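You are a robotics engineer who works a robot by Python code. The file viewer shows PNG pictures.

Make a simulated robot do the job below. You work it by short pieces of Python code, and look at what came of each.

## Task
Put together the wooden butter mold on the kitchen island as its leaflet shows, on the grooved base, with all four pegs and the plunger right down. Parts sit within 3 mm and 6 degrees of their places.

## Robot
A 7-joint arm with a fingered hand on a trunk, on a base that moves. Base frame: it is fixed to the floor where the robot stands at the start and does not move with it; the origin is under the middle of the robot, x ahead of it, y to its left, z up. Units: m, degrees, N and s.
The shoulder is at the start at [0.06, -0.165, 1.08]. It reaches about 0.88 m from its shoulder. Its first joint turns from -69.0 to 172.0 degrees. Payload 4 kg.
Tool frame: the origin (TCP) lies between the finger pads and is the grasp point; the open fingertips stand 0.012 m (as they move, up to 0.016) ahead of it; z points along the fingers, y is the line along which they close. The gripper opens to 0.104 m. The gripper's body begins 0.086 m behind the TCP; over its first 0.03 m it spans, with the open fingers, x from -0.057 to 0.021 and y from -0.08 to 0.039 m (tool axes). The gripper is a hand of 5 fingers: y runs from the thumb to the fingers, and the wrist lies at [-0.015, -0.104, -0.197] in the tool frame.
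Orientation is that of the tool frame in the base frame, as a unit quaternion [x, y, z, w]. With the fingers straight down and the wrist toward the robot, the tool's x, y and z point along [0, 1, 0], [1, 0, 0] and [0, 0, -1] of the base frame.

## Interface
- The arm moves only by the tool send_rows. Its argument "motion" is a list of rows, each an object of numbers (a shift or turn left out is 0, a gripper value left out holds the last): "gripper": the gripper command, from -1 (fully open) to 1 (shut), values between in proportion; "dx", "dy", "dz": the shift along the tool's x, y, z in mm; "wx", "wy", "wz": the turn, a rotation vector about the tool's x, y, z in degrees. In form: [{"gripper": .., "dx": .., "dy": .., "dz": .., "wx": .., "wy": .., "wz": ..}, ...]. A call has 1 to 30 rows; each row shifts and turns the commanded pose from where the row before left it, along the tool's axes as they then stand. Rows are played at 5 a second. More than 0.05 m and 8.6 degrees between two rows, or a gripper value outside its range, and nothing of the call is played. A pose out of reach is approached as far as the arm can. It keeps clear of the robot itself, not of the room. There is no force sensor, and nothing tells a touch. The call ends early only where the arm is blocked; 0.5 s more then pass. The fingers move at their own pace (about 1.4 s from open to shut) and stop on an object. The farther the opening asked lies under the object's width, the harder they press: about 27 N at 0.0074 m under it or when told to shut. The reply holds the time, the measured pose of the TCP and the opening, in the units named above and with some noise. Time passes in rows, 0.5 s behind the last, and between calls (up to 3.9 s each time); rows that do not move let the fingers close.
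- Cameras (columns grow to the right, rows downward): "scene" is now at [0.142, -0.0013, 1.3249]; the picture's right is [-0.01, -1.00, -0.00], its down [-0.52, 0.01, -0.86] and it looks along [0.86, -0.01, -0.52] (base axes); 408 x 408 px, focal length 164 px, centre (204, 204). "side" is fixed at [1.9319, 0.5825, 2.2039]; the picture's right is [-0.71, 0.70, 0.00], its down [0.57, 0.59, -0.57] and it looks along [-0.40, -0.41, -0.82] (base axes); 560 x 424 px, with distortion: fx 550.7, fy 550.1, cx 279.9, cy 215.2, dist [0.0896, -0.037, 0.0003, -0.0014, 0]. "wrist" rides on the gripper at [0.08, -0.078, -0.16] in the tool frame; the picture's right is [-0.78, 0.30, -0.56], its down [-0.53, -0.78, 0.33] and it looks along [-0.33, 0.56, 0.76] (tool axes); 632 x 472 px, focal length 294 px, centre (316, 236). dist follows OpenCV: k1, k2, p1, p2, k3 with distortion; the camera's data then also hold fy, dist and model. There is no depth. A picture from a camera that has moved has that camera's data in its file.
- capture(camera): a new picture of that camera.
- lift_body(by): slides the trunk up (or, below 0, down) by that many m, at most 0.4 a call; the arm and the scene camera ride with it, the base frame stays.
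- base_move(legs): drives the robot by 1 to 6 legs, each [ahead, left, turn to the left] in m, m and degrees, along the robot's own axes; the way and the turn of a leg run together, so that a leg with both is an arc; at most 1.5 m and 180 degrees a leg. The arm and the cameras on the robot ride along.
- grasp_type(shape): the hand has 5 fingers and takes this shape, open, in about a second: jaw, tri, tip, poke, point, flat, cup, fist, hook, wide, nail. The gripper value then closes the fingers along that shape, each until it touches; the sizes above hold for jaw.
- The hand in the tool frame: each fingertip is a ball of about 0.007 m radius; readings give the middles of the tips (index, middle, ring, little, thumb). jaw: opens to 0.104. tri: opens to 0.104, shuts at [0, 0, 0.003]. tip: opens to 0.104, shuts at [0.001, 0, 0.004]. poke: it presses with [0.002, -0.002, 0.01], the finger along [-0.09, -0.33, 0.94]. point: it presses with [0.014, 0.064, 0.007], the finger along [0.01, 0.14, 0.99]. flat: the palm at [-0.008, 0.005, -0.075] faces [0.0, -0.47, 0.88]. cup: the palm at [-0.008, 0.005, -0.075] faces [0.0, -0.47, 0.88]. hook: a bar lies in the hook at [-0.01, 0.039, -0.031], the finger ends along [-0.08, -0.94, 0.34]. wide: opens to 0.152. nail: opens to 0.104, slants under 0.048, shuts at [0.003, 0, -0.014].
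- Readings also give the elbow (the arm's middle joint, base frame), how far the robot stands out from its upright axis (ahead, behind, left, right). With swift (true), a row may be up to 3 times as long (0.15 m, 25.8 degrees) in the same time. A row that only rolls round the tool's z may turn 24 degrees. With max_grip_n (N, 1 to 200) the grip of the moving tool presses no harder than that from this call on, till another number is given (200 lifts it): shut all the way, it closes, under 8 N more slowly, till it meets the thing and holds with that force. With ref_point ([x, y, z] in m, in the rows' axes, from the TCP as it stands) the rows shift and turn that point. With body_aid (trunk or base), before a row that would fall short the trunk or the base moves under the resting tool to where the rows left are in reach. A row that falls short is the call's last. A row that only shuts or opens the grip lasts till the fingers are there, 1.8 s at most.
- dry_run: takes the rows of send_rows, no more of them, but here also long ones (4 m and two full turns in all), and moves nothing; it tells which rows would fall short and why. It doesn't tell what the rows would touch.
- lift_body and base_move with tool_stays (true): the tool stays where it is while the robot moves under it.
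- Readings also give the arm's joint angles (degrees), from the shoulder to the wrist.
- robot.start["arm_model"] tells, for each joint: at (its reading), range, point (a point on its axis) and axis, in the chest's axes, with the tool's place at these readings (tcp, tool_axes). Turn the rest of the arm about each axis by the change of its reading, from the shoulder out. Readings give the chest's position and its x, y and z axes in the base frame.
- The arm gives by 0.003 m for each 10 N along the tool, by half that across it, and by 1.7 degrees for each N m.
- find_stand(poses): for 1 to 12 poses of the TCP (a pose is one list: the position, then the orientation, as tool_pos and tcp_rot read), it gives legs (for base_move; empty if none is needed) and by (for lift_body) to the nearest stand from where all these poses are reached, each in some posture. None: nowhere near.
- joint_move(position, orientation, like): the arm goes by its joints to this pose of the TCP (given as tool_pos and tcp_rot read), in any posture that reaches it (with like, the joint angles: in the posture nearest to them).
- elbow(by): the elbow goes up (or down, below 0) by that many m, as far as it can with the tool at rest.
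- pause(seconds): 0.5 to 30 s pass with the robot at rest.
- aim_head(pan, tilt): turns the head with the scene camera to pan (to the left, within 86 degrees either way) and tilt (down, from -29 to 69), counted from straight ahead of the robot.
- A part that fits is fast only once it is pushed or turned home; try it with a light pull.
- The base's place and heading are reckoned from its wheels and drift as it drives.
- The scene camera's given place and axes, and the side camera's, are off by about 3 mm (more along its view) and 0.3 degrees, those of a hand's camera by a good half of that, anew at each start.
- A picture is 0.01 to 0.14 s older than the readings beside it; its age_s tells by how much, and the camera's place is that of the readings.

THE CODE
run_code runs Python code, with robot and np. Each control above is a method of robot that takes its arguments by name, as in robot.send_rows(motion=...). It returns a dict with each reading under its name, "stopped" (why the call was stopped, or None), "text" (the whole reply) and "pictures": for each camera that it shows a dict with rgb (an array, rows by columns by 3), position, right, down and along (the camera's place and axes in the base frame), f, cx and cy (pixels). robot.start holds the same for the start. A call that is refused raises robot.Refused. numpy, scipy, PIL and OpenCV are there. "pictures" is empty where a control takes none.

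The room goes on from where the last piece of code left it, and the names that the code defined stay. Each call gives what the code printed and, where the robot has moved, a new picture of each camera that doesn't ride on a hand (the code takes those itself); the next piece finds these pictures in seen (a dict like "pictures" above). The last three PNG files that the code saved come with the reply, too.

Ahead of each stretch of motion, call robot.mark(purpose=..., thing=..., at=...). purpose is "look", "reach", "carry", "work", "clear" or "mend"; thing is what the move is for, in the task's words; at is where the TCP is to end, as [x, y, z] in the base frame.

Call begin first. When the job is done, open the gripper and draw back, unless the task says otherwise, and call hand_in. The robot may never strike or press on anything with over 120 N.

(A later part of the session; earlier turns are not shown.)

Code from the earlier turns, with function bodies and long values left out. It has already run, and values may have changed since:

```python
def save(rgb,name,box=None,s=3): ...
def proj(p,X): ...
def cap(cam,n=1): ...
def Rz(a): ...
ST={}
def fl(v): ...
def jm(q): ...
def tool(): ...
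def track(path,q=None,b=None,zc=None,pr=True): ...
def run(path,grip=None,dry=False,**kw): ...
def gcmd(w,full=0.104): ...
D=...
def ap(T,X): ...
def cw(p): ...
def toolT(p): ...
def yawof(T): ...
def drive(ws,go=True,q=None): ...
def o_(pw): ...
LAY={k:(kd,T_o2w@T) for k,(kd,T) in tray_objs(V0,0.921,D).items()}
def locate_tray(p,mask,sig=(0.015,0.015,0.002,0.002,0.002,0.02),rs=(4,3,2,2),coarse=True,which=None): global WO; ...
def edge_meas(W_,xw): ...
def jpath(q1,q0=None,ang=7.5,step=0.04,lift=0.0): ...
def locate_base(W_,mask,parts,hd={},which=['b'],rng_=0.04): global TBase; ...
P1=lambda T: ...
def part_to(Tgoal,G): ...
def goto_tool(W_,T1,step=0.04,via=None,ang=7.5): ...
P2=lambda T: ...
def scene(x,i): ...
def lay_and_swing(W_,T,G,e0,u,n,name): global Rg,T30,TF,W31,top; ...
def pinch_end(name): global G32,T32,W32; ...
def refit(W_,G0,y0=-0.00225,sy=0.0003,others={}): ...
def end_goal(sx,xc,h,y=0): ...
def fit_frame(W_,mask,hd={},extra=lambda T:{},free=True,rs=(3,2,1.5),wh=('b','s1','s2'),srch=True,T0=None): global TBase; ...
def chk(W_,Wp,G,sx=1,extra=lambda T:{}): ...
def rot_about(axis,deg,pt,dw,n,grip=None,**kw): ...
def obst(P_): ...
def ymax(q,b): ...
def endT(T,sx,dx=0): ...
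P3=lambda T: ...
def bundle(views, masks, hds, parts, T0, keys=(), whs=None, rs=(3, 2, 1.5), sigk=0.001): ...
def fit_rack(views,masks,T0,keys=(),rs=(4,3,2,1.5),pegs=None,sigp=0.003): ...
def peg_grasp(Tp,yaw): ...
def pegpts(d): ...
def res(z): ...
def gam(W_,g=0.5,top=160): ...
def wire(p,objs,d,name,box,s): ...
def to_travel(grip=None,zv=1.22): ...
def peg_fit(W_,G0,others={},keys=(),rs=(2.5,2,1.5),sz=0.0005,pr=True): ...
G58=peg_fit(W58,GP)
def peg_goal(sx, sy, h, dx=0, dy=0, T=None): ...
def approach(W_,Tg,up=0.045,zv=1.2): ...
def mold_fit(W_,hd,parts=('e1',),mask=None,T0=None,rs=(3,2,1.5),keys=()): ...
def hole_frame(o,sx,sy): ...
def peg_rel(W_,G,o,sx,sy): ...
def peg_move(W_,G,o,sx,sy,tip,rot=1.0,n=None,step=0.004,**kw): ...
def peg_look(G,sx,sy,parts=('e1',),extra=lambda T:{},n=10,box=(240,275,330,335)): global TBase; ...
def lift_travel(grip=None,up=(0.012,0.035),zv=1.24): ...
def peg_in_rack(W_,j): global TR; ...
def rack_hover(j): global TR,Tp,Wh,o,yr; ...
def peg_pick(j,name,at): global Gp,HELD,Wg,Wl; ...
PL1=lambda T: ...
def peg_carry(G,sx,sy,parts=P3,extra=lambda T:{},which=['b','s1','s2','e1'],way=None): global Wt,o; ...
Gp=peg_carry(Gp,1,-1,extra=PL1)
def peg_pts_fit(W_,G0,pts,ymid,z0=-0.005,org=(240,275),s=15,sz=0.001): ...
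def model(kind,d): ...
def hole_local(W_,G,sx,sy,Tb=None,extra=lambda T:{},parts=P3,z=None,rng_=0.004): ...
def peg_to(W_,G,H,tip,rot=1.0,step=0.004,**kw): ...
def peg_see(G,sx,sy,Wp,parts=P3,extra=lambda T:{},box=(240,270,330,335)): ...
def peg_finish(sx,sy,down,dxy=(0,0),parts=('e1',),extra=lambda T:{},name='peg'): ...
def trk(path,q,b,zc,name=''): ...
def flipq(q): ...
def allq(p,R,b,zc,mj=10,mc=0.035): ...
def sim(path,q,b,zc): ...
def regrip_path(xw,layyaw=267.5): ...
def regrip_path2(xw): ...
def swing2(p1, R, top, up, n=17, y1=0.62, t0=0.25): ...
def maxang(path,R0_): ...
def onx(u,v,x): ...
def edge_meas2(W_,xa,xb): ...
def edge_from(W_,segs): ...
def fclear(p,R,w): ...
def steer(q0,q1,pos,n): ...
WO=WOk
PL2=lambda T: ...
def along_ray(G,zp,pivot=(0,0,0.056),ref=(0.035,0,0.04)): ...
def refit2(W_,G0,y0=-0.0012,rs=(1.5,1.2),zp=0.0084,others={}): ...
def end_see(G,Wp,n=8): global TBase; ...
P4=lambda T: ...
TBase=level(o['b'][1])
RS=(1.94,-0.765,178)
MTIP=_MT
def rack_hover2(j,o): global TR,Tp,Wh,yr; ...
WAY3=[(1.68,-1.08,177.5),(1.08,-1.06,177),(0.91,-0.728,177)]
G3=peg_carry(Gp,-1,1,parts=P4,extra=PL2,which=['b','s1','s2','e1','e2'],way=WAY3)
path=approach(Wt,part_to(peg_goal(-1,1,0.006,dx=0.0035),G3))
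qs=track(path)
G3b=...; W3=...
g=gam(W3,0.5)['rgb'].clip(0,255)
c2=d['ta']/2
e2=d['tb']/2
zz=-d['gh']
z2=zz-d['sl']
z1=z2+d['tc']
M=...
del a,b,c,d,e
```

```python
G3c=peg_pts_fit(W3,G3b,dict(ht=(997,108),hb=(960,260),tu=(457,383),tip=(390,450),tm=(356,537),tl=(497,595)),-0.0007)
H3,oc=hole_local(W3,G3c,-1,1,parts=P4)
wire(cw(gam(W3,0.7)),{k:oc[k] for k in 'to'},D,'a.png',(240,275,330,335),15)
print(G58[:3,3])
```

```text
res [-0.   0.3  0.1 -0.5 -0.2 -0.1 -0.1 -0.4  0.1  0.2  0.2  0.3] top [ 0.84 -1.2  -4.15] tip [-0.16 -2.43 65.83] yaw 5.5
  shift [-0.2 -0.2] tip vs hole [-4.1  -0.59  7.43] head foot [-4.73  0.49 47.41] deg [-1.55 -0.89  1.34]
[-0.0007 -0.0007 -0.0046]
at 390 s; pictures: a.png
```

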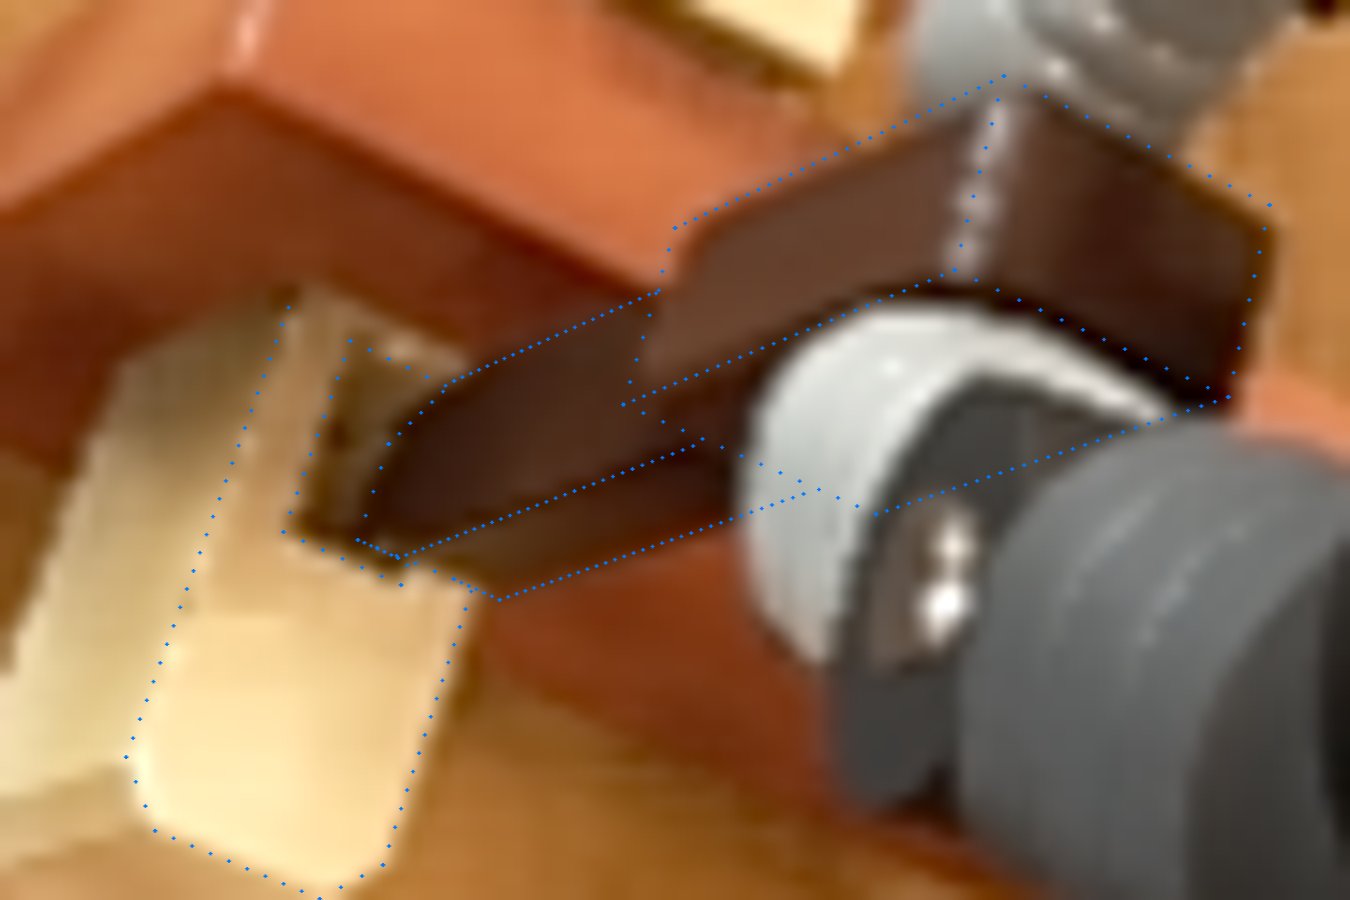

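```python
peg_to(W3,G3c,H3,[-0.0003,0,0.0015],rot=0.6)
W3b,H3b=peg_see(G3c,-1,1,W3,parts=P4)
```

```text
t 391.1 stop None pos [0.8495, 0.0633, 1.0472] rot [0.698, 0.716, 0.009, 0.008] w 0.0113 q [6.0, 98.7, -65.2, 59.0, -76.5, 73.4, -43.5] base [0.8838, -0.6919, 175.9] chest [0.8889, -0.6862, 1.4086]
  err mm [-0.9 -1.  -0.1] deg [-0.29 -0.06 -0.16] elbow [0.8607, -0.1852, 1.4417]
  shift [-0.8  0.2] tip vs hole [-1.01 -0.95  1.11] head foot [-1.2  -0.37 41.1 ] deg [-0.83 -0.27  0.59]
at 391 s; pictures: scene, side, a.png, b.png
```

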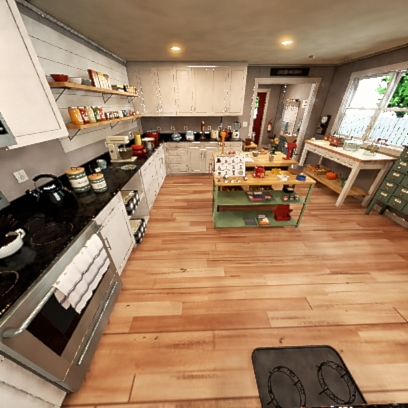

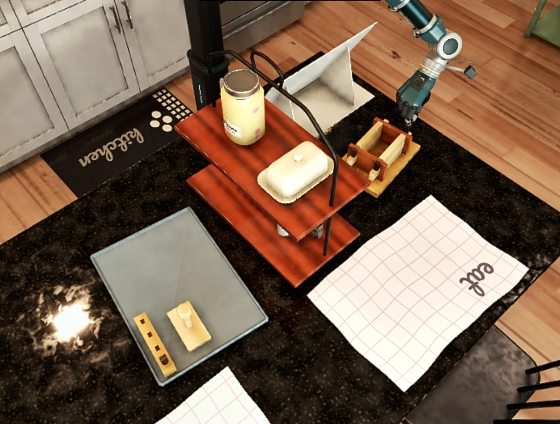

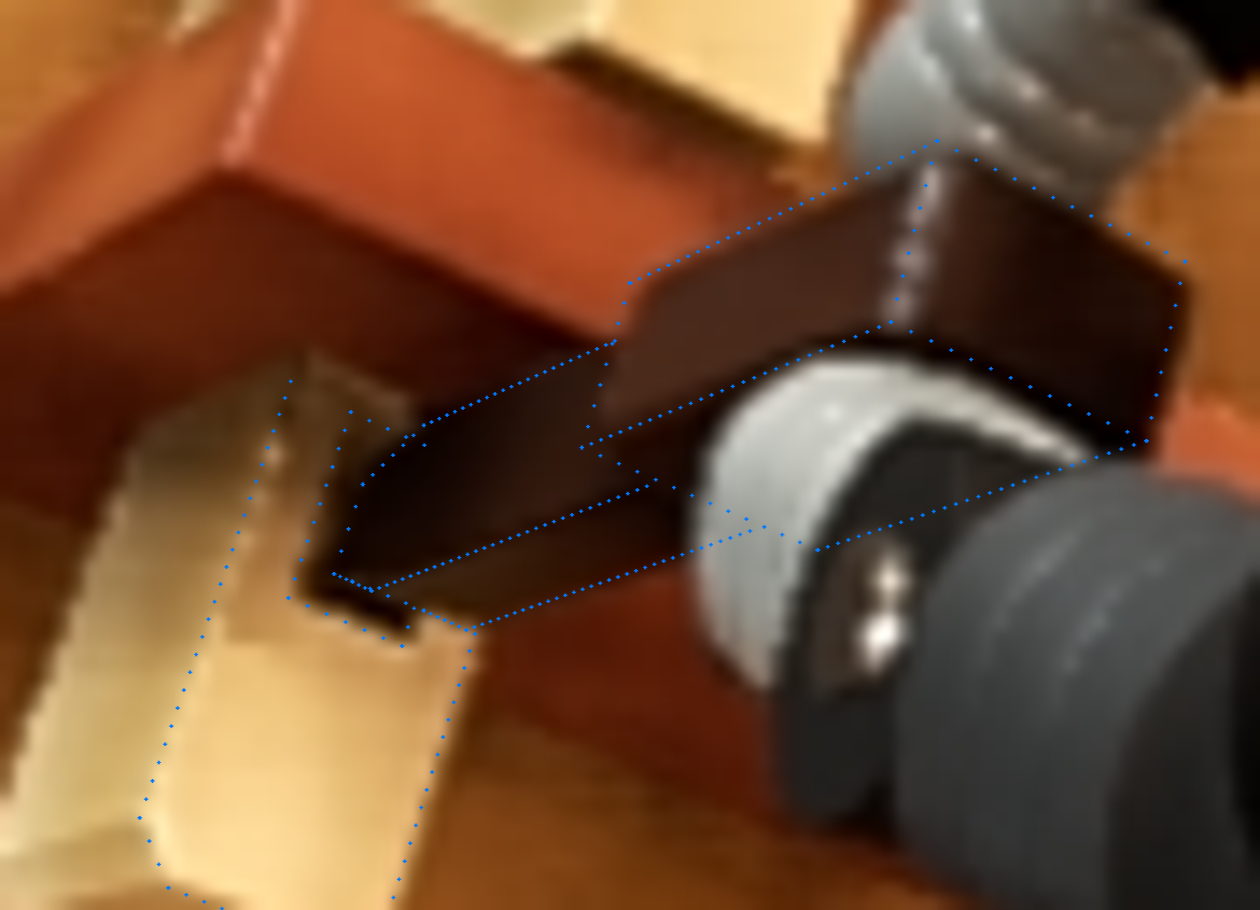

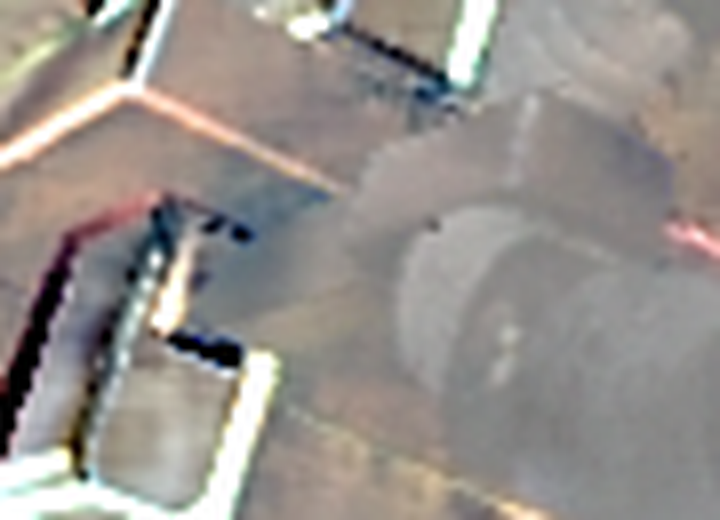

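```python
Lb=Rz(yawof(TBase));p,R=tool();d0=Lb@[0.0007,0.0008,0]
run([(p+d0,R),(p+d0+[0,0,-0.001],R),(p+d0+[0,0,-0.004],R),(p+d0+[0,0,-0.007],R)])
print(ST['fingertips']);W3c,H3c=peg_see(G3c,-1,1,W3b,parts=P4)
```

```text
t 392.3 stop None pos [0.8502, 0.065, 1.0397] rot [0.698, 0.716, 0.01, 0.008] w 0.0113 q [5.8, 97.7, -64.9, 57.9, -76.9, 73.3, -43.7] base [0.8838, -0.6919, 175.9] chest [0.8889, -0.6861, 1.4086]
  err mm [ 0.1  0.8 -0.5] deg [ 0.08 -0.08  0.  ] elbow [0.8572, -0.1841, 1.4359]
[[0.0016, 0.0099, 0.0022], [-0.0082, -0.0029, -0.0595], [-0.0258, -0.0054, -0.0647], [-0.0367, -0.0048, -0.0705], [0.0004, -0.0113, 0.0015]]
  shift [ 0.1 -2.3] tip vs hole [-0.02 -0.57 -6.62] head foot [-0.25 -0.04 33.38] deg [-0.76 -0.33  0.64]
at 392 s; pictures: scene, side, a.png, b.png
```

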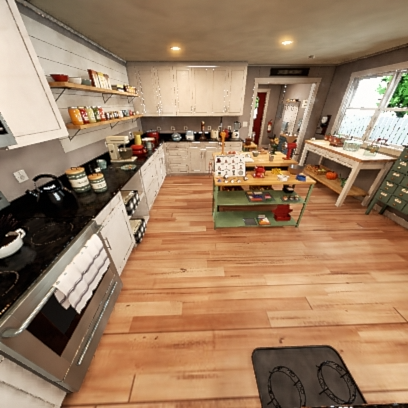

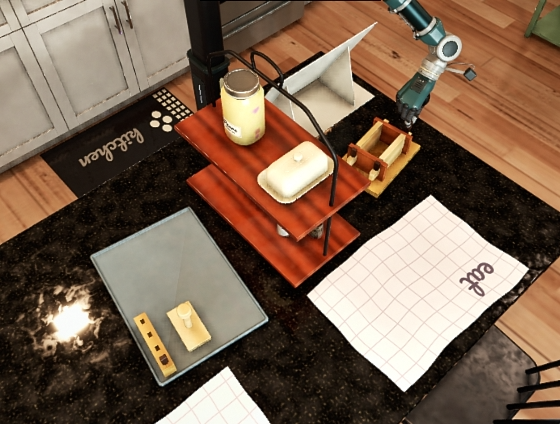

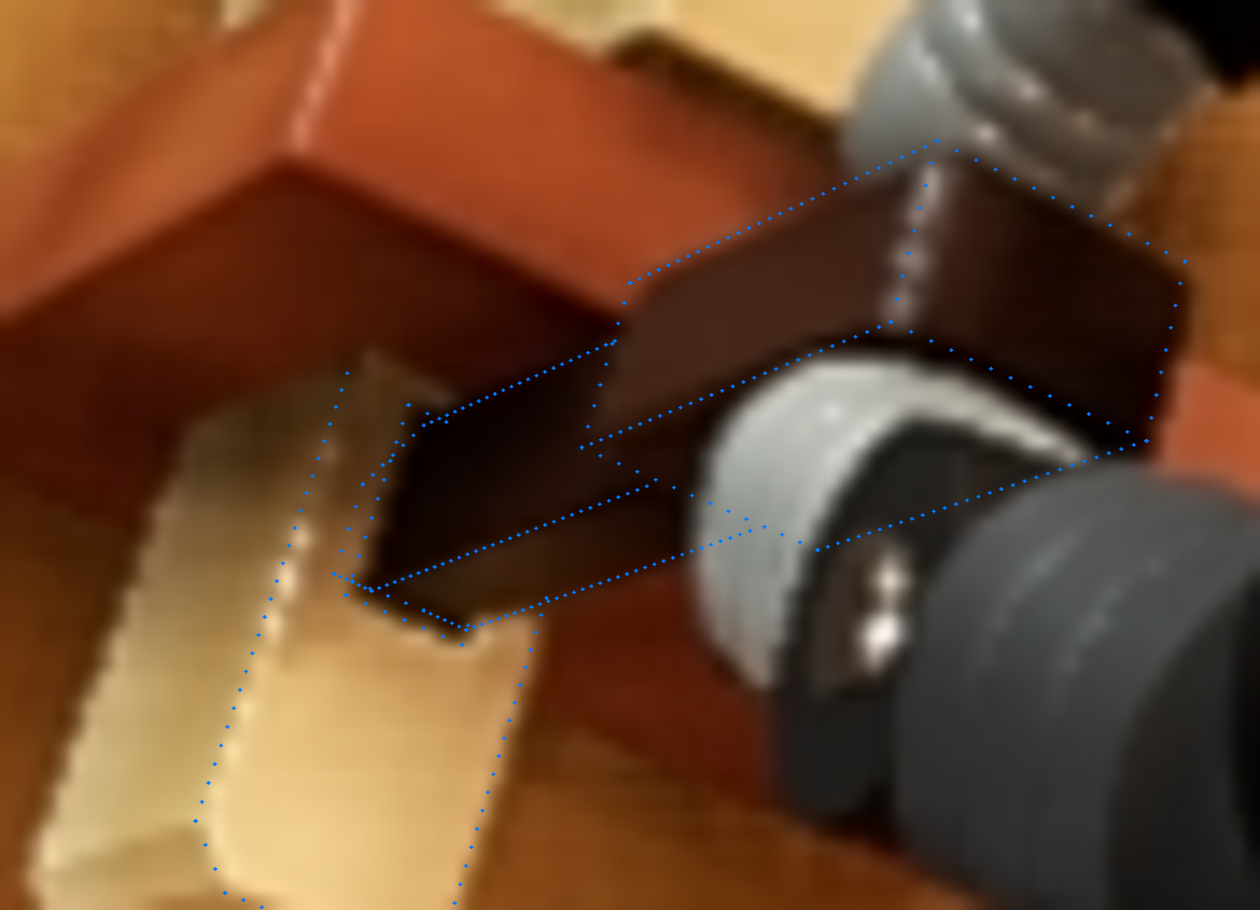

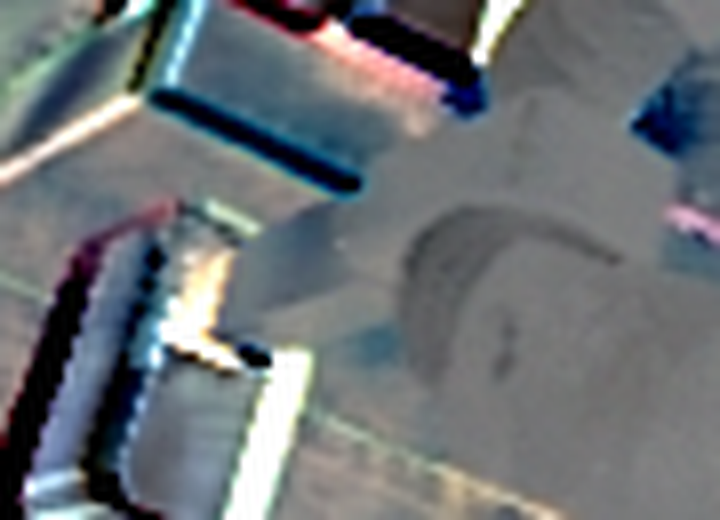

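```python
W3d=peg_finish(-1,1,0.0205,(-0.0002,0.0),parts=('e1','e2'),extra=PL2,name='third peg')
```

```text
t 393.6 stop None pos [0.8506, 0.0657, 1.02] rot [0.698, 0.716, 0.008, 0.008] w 0.0113 q [5.7, 94.4, -64.4, 55.0, -78.2, 72.9, -43.8] base [0.8838, -0.6919, 175.9] chest [0.8889, -0.686, 1.4086]
  err mm [0.6 0.7 0.8] deg [-0.16  0.16 -0.  ] elbow [0.8558, -0.1828, 1.4151]
[[0.0016, 0.0099, 0.0022], [-0.0082, -0.0029, -0.0595], [-0.0258, -0.0054, -0.0647], [-0.0367, -0.0048, -0.0705], [0.0004, -0.0113, 0.0015]]
t 395.7 stop None pos [0.851, 0.0646, 1.0553] rot [0.698, 0.716, 0.009, 0.008] w 0.0201 q [5.7, 99.7, -65.0, 59.4, -76.0, 73.7, -44.0] base [0.8838, -0.6919, 175.9] chest [0.889, -0.6864, 1.4086]
  err mm [ 0.4 -1.1  0.3] deg [ 0.08 -0.08  0.  ] elbow [0.8602, -0.188, 1.4483]
at 396 s; pictures: scene, side, a.png, b.png
```

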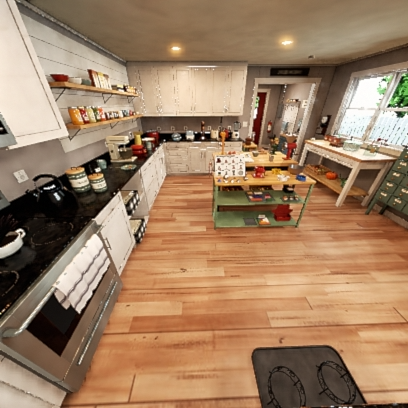

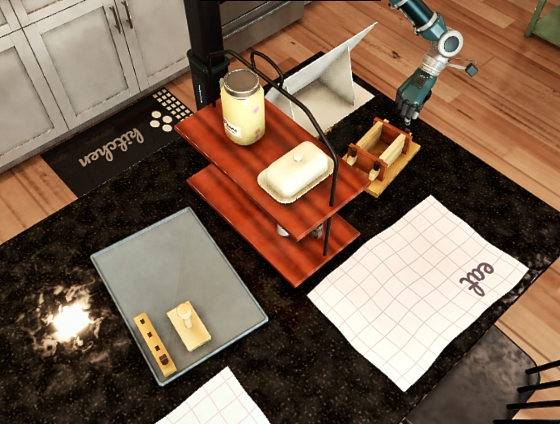

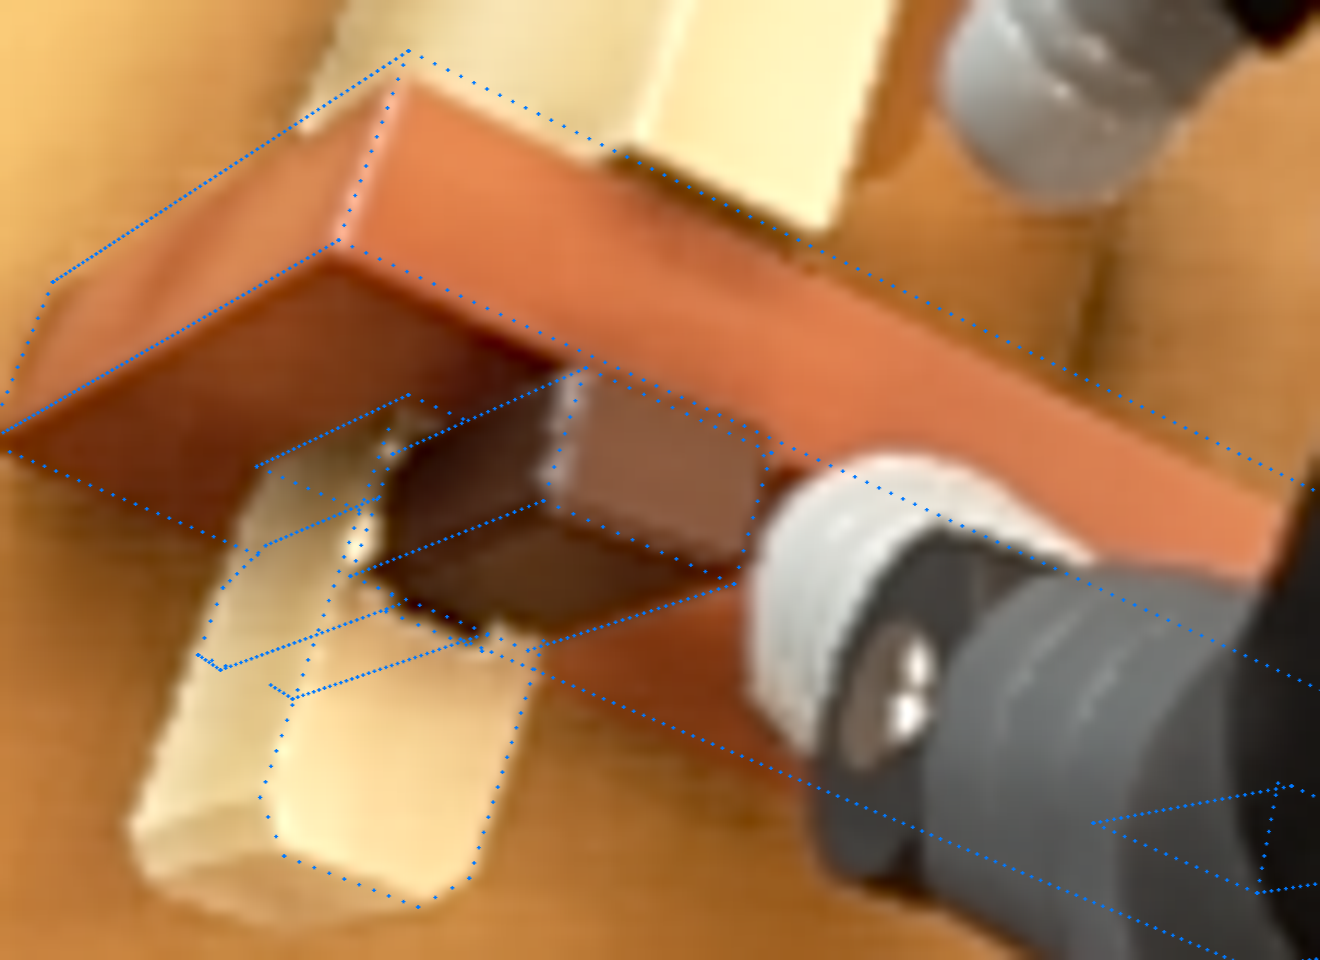

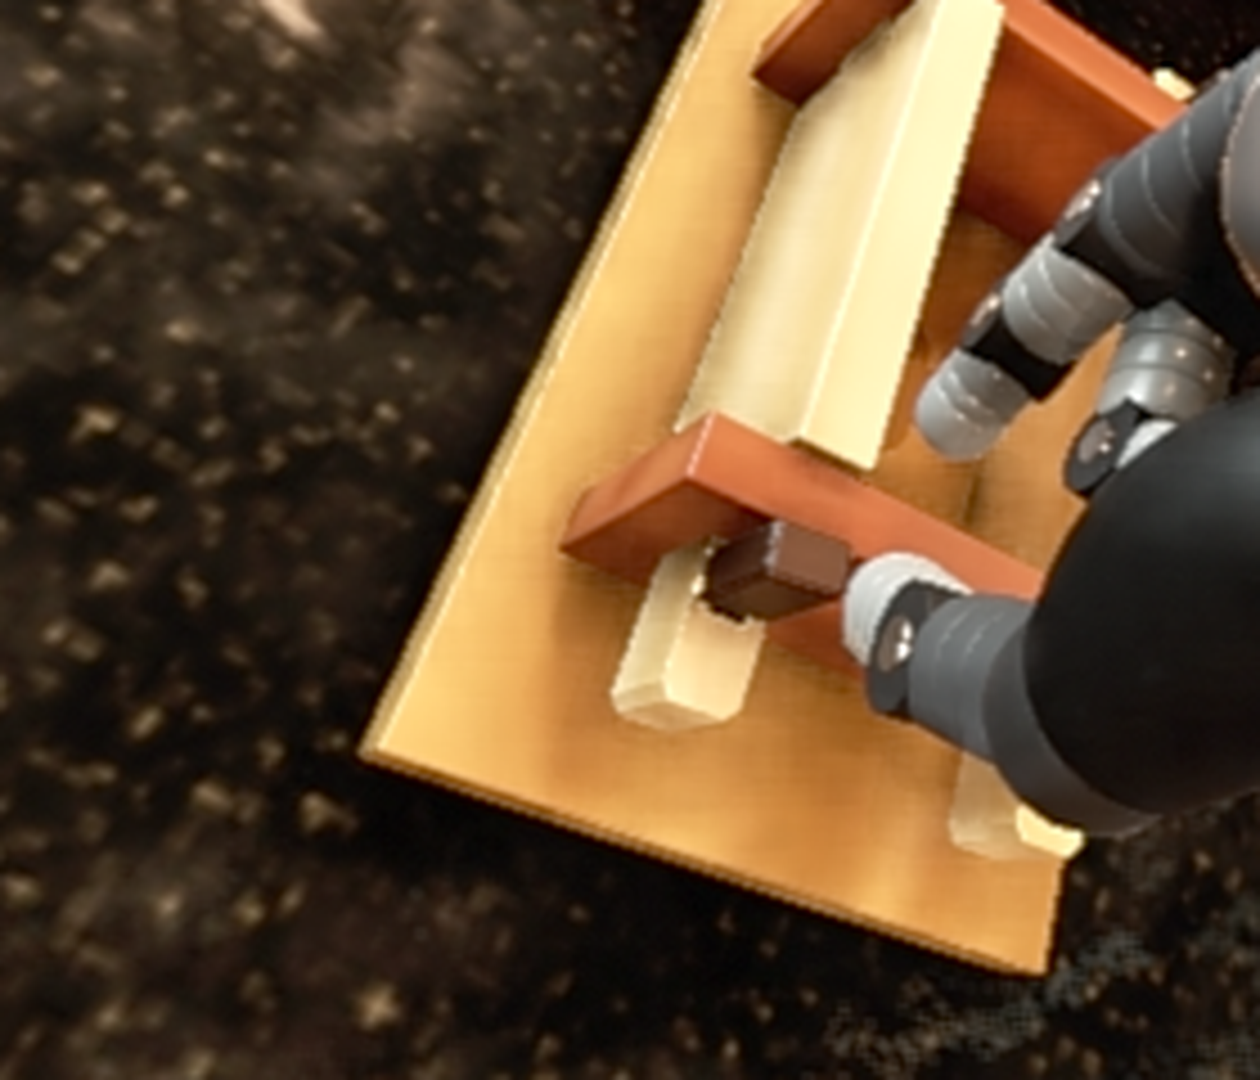

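```python
HELD=np.zeros((0,4))
PL3=lambda T:dict(PL2(T),g3=('peg',peg_goal(-1,1,-0.040,T=T)))
pg=ap(LAY['RK'][1],[0.06,0,0]);robot.mark(purpose='reach',thing='fourth peg',at=fl(o_([pg[0],pg[1],0.989])))
to_travel(gcmd(0.024),zv=1.24)
r=drive([(1.08,-1.06,177),(1.68,-1.08,177.5),RS])
print(r['stopped'])
W_=cap('wrist',5);o=locate_tray(cw(W_),MTIP,which=['PL','RK'],sig=(0.015,0.015,0.0003,0.001,0.001,0.02))
wire(cw(W_),o,D,'a.png',(100,150,420,420),4);WT4=W_
```

```text
track n 10 err 0.0 clear 0.142 ('counter', 23) at 0 jm 7 qend [ 13. 140. -57. 103. -73.  77. -50.]
t 398.2 stop None pos [0.7886, -0.0506, 1.2924] rot [0.538, 0.843, 0.003, -0.002] w 0.0268 q [17.2, 138.9, -56.7, 103.7, -76.8, 80.2, -48.9] base [0.8838, -0.6919, 175.9] chest [0.8896, -0.6874, 1.4068]
  err mm [-0.5 -1.2  0.4] deg [0.41 0.01 0.21] elbow [0.9198, -0.2934, 1.6433]
leg [-0.184  0.331  0.091] min clear 0.096 ('leaf', 23) at 7 base gap 0.043 ymin -1.03
leg [-0.6   -0.009  0.5  ] min clear 0.091 ('arch', 16) at 15 base gap 0.372 ymin -1.059
leg [-0.247 -0.325  0.5  ] min clear 0.156 ('arch', 16) at 0 base gap 0.044 ymin -1.059
t 407.1 stop None pos [1.8134, -0.1149, 1.291] rot [0.533, 0.846, 0.001, -0.001] w 0.0268 q [17.3, 138.9, -56.8, 103.5, -76.6, 80.2, -49.0] base [1.9238, -0.7516, 177.0] chest [1.9235, -0.7497, 1.4075]
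None
fit [((0, 'PL'), 85, 0.09), ((0, 'RK'), 104, 0.08)]
  drift [14.8 -3.7  5.3] [-0.   -0.01 -0.02]
  robot in world [ 1.934 -0.763] 177.8
at 407 s; pictures: scene, side, a.png
```

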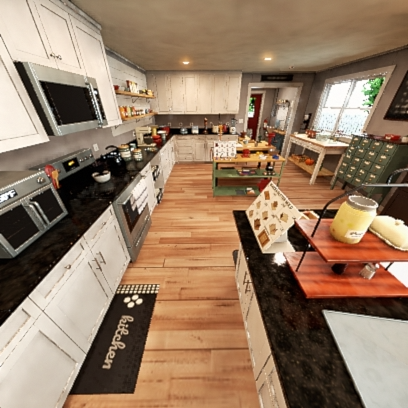

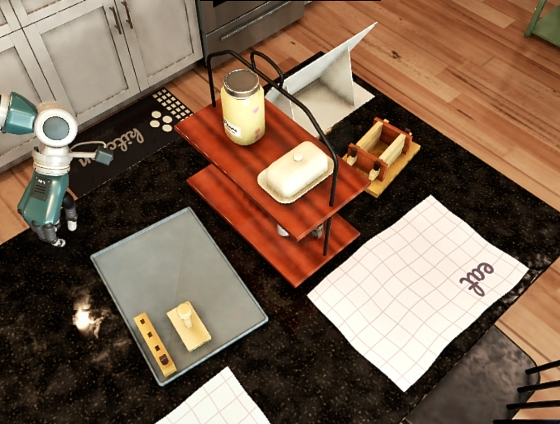

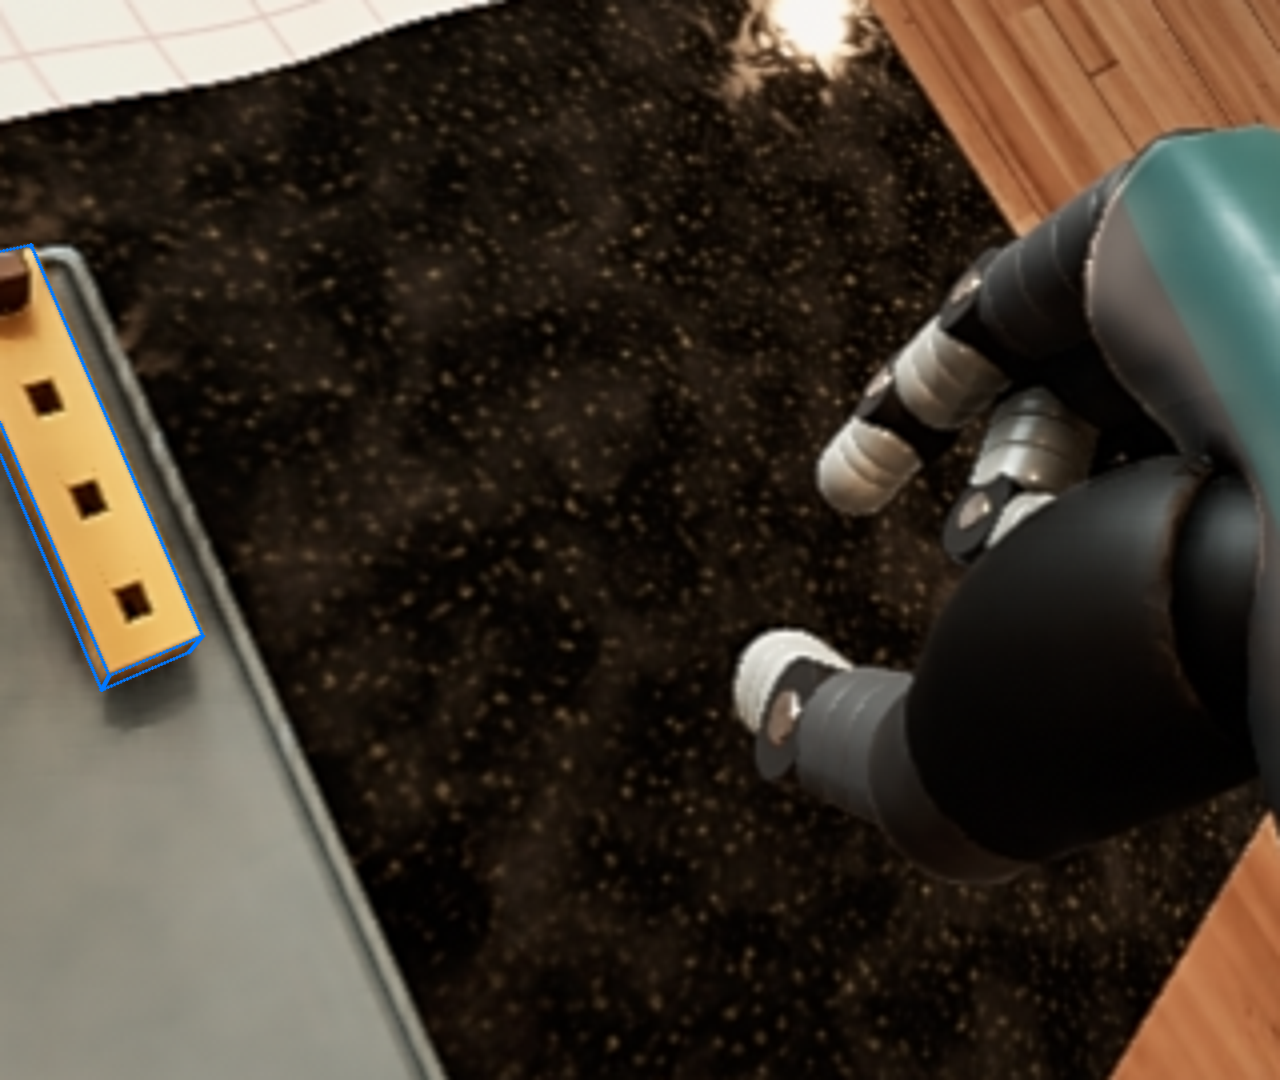

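```python
rack_hover2(3,o)
```

```text
track n 11 err 0.0001 clear 0.013 ('rack', 23) at 10 jm 11 qend [ 16.  96. -80.  56. -92.  27. -97.]
t 409.7 stop None pos [1.8037, 0.0901, 1.0194] rot [0.1, 0.995, 0.001, -0.001] w 0.0268 q [14.4, 96.4, -78.6, 56.0, -91.8, 25.8, -96.8] base [1.9239, -0.7514, 177.0] chest [1.9239, -0.7481, 1.4079]
  err mm [0.7 0.7 1.4] deg [0.13 0.1  0.03] elbow [1.8879, -0.2515, 1.4263]
[[0.0009, 0.0188, 0.0038], [-0.0092, -0.0032, -0.0462], [-0.0249, -0.0069, -0.0549], [-0.0368, -0.0085, -0.0619], [0.0, -0.0198, 0.0023]]
fit [((0, 'RK'), 212, 0.09), ((0, 'p3'), 28, 0.29)]
rack [1789.8   31.4  922. ] 78.46 {}
pegs [[0.0, -0.0, 0.0], [0.0, 0.0, 0.0], [-0.0, -0.0, 0.0], [1.53, 0.3, -7.09]]
cams [[0.03, 0.04, -0.0, 0.02, -0.01, 0.02]]
peg in tool [ 1.7 -2.9 24.9] [-0.122  0.992  0.001]
at 410 s; pictures: scene, side, a.png
```

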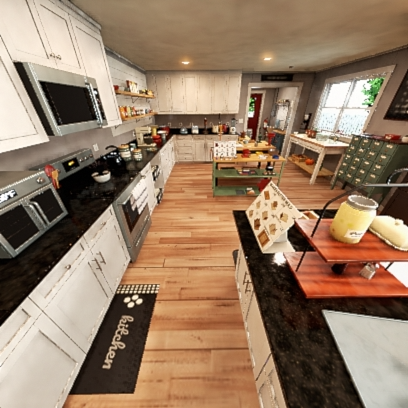

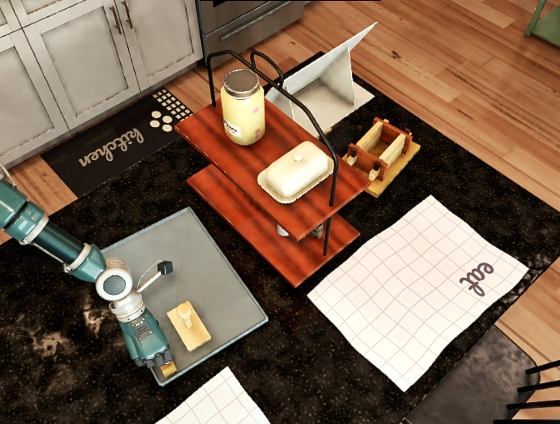

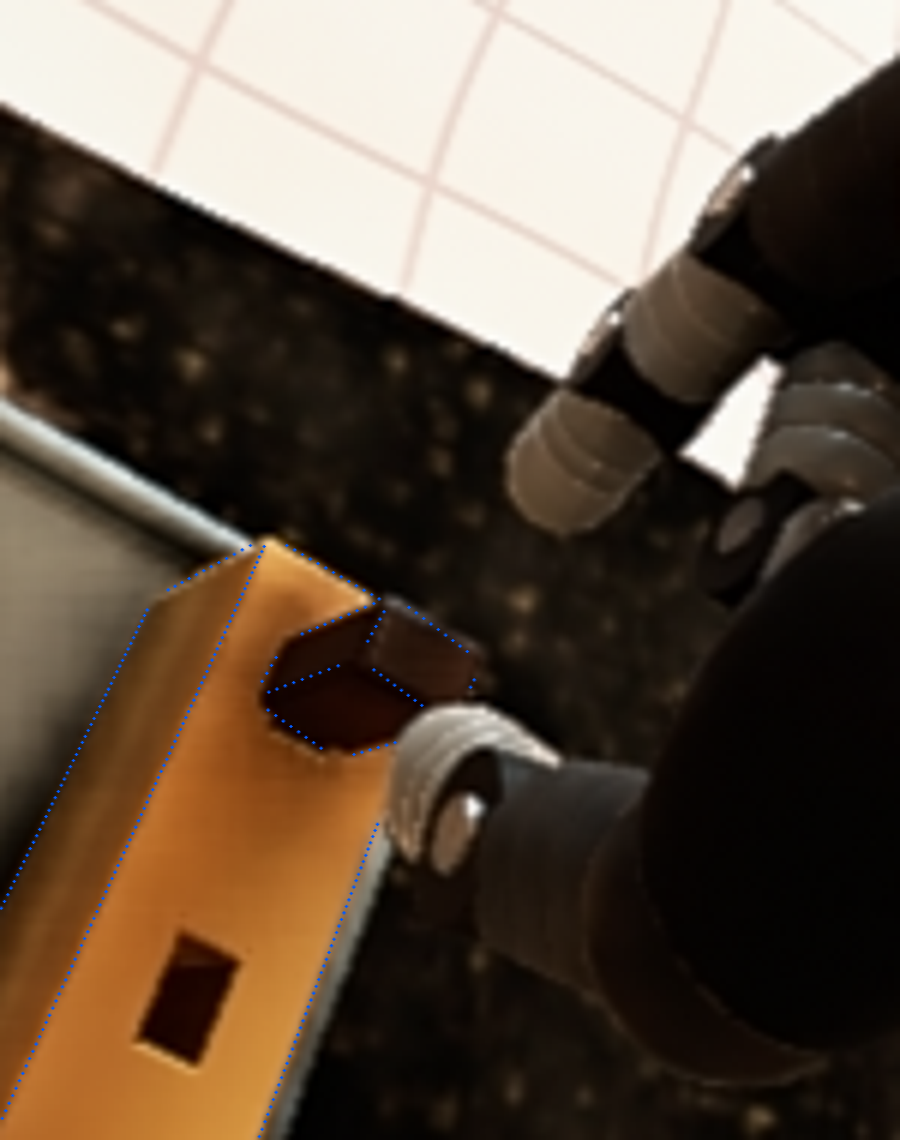

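```python
ok=peg_pick(3,'fourth peg',[-0.081,-0.04,0.085]);print(ok)
```

```text
t 411.5 stop None pos [1.8007, 0.088, 0.9891] rot [0.105, 0.995, -0.001, 0.002] w 0.0268 q [14.1, 91.8, -78.4, 52.1, -93.5, 25.9, -95.5] base [1.9239, -0.7514, 177.0] chest [1.9238, -0.7481, 1.4079]
  err mm [-1.3 -0.3 -0.1] deg [-0.13 -0.15 -0.15] elbow [1.8843, -0.2472, 1.3992]
fit [((0, 'RK'), 215, 0.08), ((0, 'p3'), 26, 0.19)]
rack [1788.1   29.2  922.8] 78.58 {}
pegs [[0.0, 0.0, -0.0], [-0.0, -0.0, -0.0], [0.0, 0.0, -0.0], [1.99, 0.15, -2.82]]
cams [[-0.05, 0.03, 0.2, 0.05, -0.39, 0.11]]
peg in tool [ 1.   0.  -6.5] [-0.039  0.999 -0.002]
t 413.2 stop None pos [1.8012, 0.09, 0.9897] rot [0.105, 0.995, 0.0, 0.002] w 0.0086 q [14.1, 91.9, -78.4, 52.0, -93.2, 26.0, -95.8] base [1.9239, -0.7514, 177.0] chest [1.9239, -0.7476, 1.4079]
[[0.0011, 0.009, 0.0043], [-0.0088, -0.0034, -0.0506], [-0.025, -0.0064, -0.0602], [-0.0362, -0.0084, -0.0656], [0.0002, -0.0125, 0.0027]]
t 415.2 stop None pos [1.8029, 0.0893, 1.0629] rot [0.105, 0.995, -0.001, 0.002] w 0.0078 q [14.5, 102.4, -76.4, 61.3, -90.4, 29.1, -98.3] base [1.9239, -0.7515, 177.0] chest [1.9239, -0.7482, 1.4079]
  err mm [ 1.7 -0.7  1.2] deg [-0.11  0.01 -0.  ] elbow [1.8991, -0.2501, 1.4606]
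[[0.0011, 0.009, 0.0043], [-0.0097, -0.003, -0.0583], [-0.0259, -0.0044, -0.0646], [-0.0368, -0.0046, -0.0691], [0.0002, -0.0125, 0.0027]]
fit [((0, 'o'), 28, 0.28)]
  top [-0.5  -1.91 -4.48] tip [ 0.42 -1.31 65.51] yaw 4.1 {}
True
at 415 s; pictures: scene, side, a.png, b.png
```

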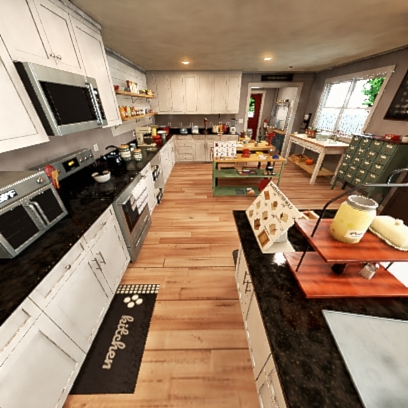

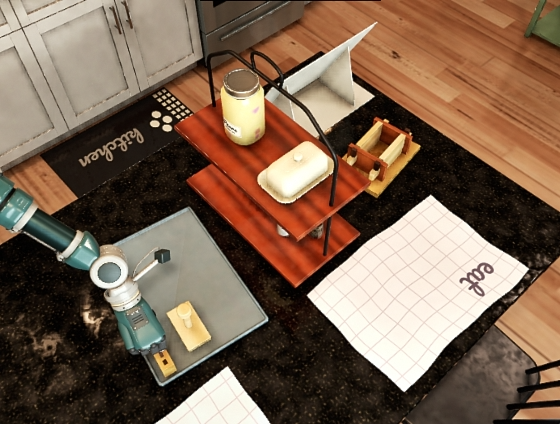

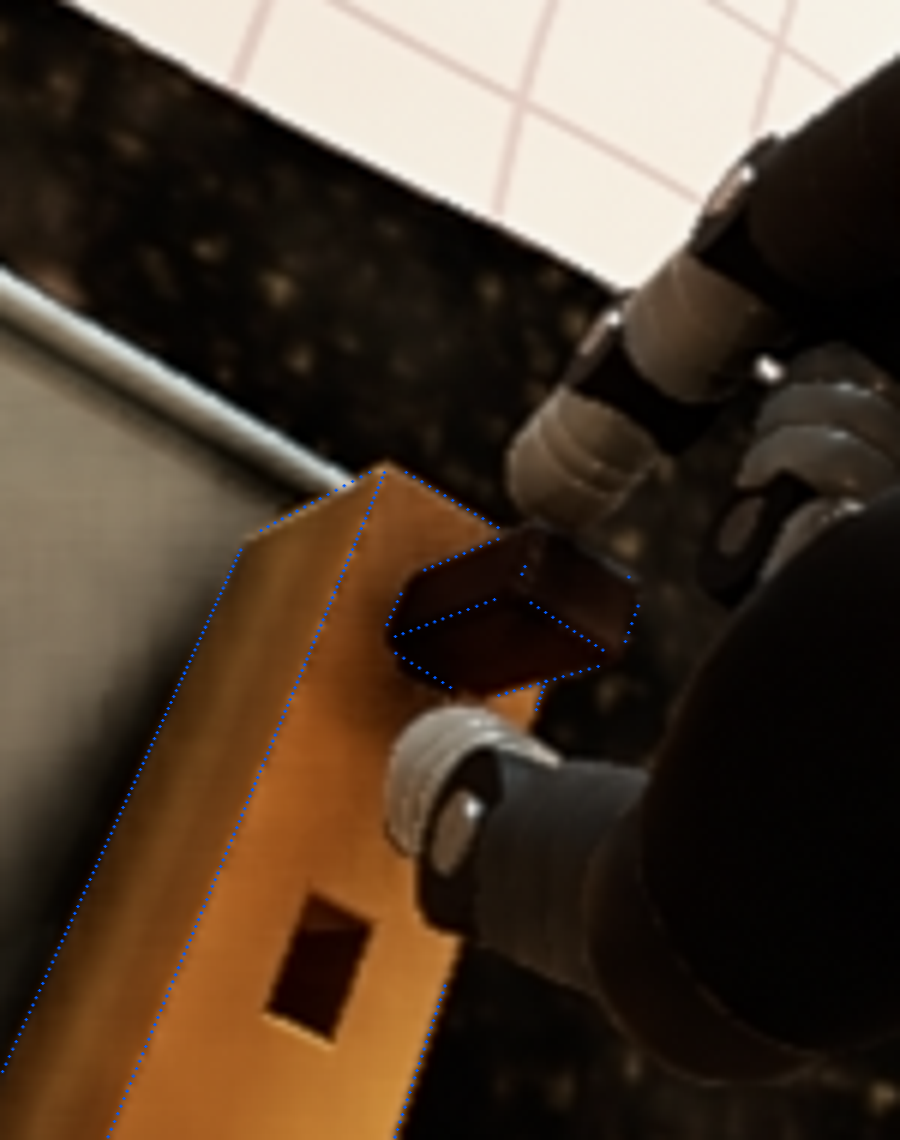

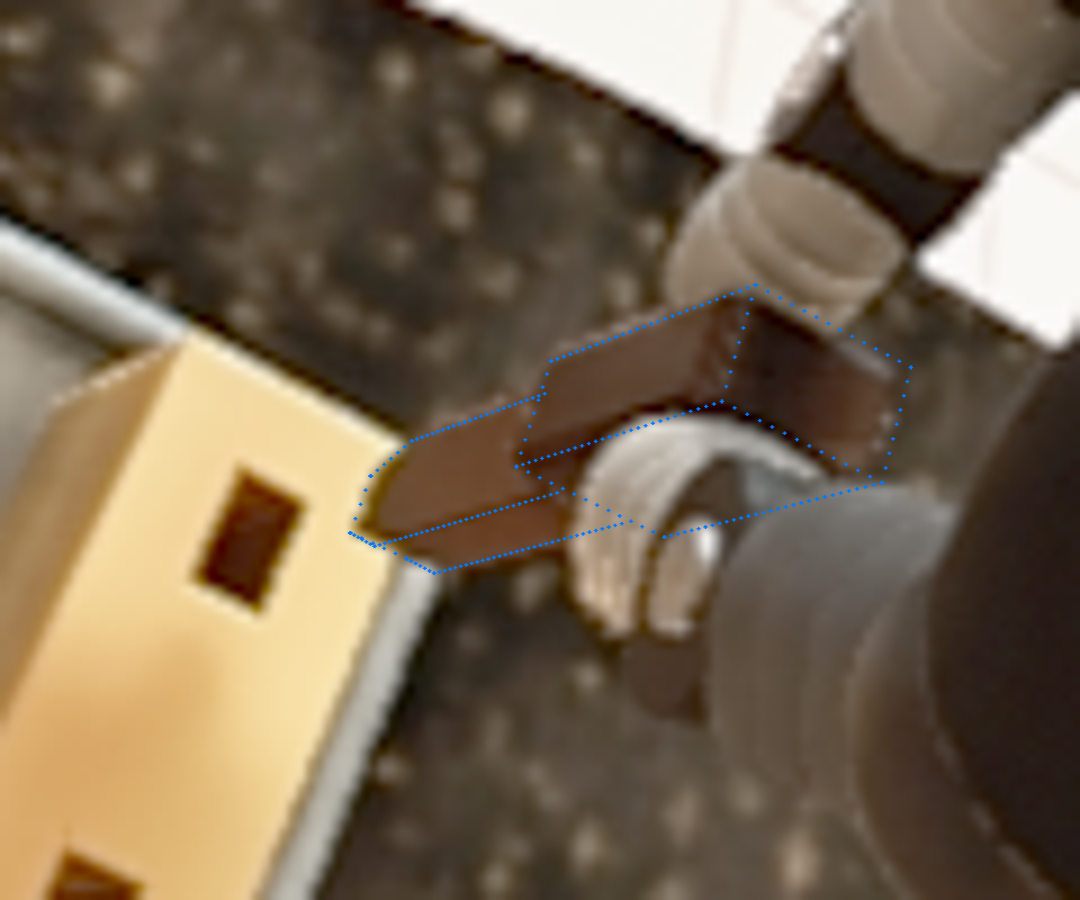

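```python
Wh4,Wg4,Wl4=Wh,Wg,Wl;WO4=WO.copy();SD4=cap('side',10)
WAY4=[(1.68,-1.08,177.5),(1.08,-1.06,177),(0.92,-0.728,177)]
G4=peg_carry(Gp,-1,-1,parts=P4,extra=PL3,which=['b','s1','s2','e1','e2'],way=WAY4)
print(ST['fingertips'])
```

```text
track n 11 err 0.0 clear 0.019 ('rack', 24) at 0 jm 7 qend [ 14. 140. -57. 103. -74.  78. -50.]
t 417.8 stop None pos [1.8142, -0.1151, 1.2899] rot [0.531, 0.847, 0.003, -0.002] w 0.0078 q [17.3, 138.7, -56.6, 103.6, -77.1, 80.3, -48.7] base [1.9239, -0.7515, 177.0] chest [1.924, -0.7502, 1.4069]
  err mm [ 0.2 -2.3 -2.1] deg [0.41 0.01 0.24] elbow [1.9467, -0.3542, 1.6436]
leg [ 0.242  0.326 -0.339] min clear 0.155 ('arch', 16) at 20 base gap 0.043 ymin -1.063
leg [ 0.6    0.009 -0.5  ] min clear 0.091 ('arch', 16) at 5 base gap 0.372 ymin -1.063
leg [ 0.177 -0.323  0.   ] min clear 0.042 ('leaf', 24) at 12 base gap 0.052 ymin -1.034
t 427.1 stop None pos [0.8033, -0.0626, 1.2911] rot [0.54, 0.841, 0.0, -0.002] w 0.009 q [17.4, 138.7, -56.7, 103.5, -76.7, 80.4, -48.8] base [0.9098, -0.7066, 175.9] chest [0.9044, -0.699, 1.4076]
fit [((0, 'o'), 36, 0.59)]
  top [ 0.71 -1.92 -4.43] tip [ 1.4  -4.12 65.53] yaw 3.0 {}
  coarse 0.79 0 -0.012 0.006
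fit [((0, 'b'), 157, 0.23), ((0, 's1'), 62, 0.14), ((0, 's2'), 49, 0.19), ((0, 'e1'), 58, 0.2), ((0, 'e2'), 70, 0.32)]
  base p [935.2  32.7 934.5] axes x [0.994 0.109 0.001] y [-0.109  0.994  0.   ] z [-0.001 -0.001  1.   ]
  robot in world [ 0.928 -0.731] 176.9
[[0.0011, 0.009, 0.0043], [-0.0097, -0.003, -0.0583], [-0.0259, -0.0044, -0.0646], [-0.0368, -0.0046, -0.0691], [-0.0001, -0.0115, 0.0017]]
at 427 s; pictures: scene, side, c.png
```

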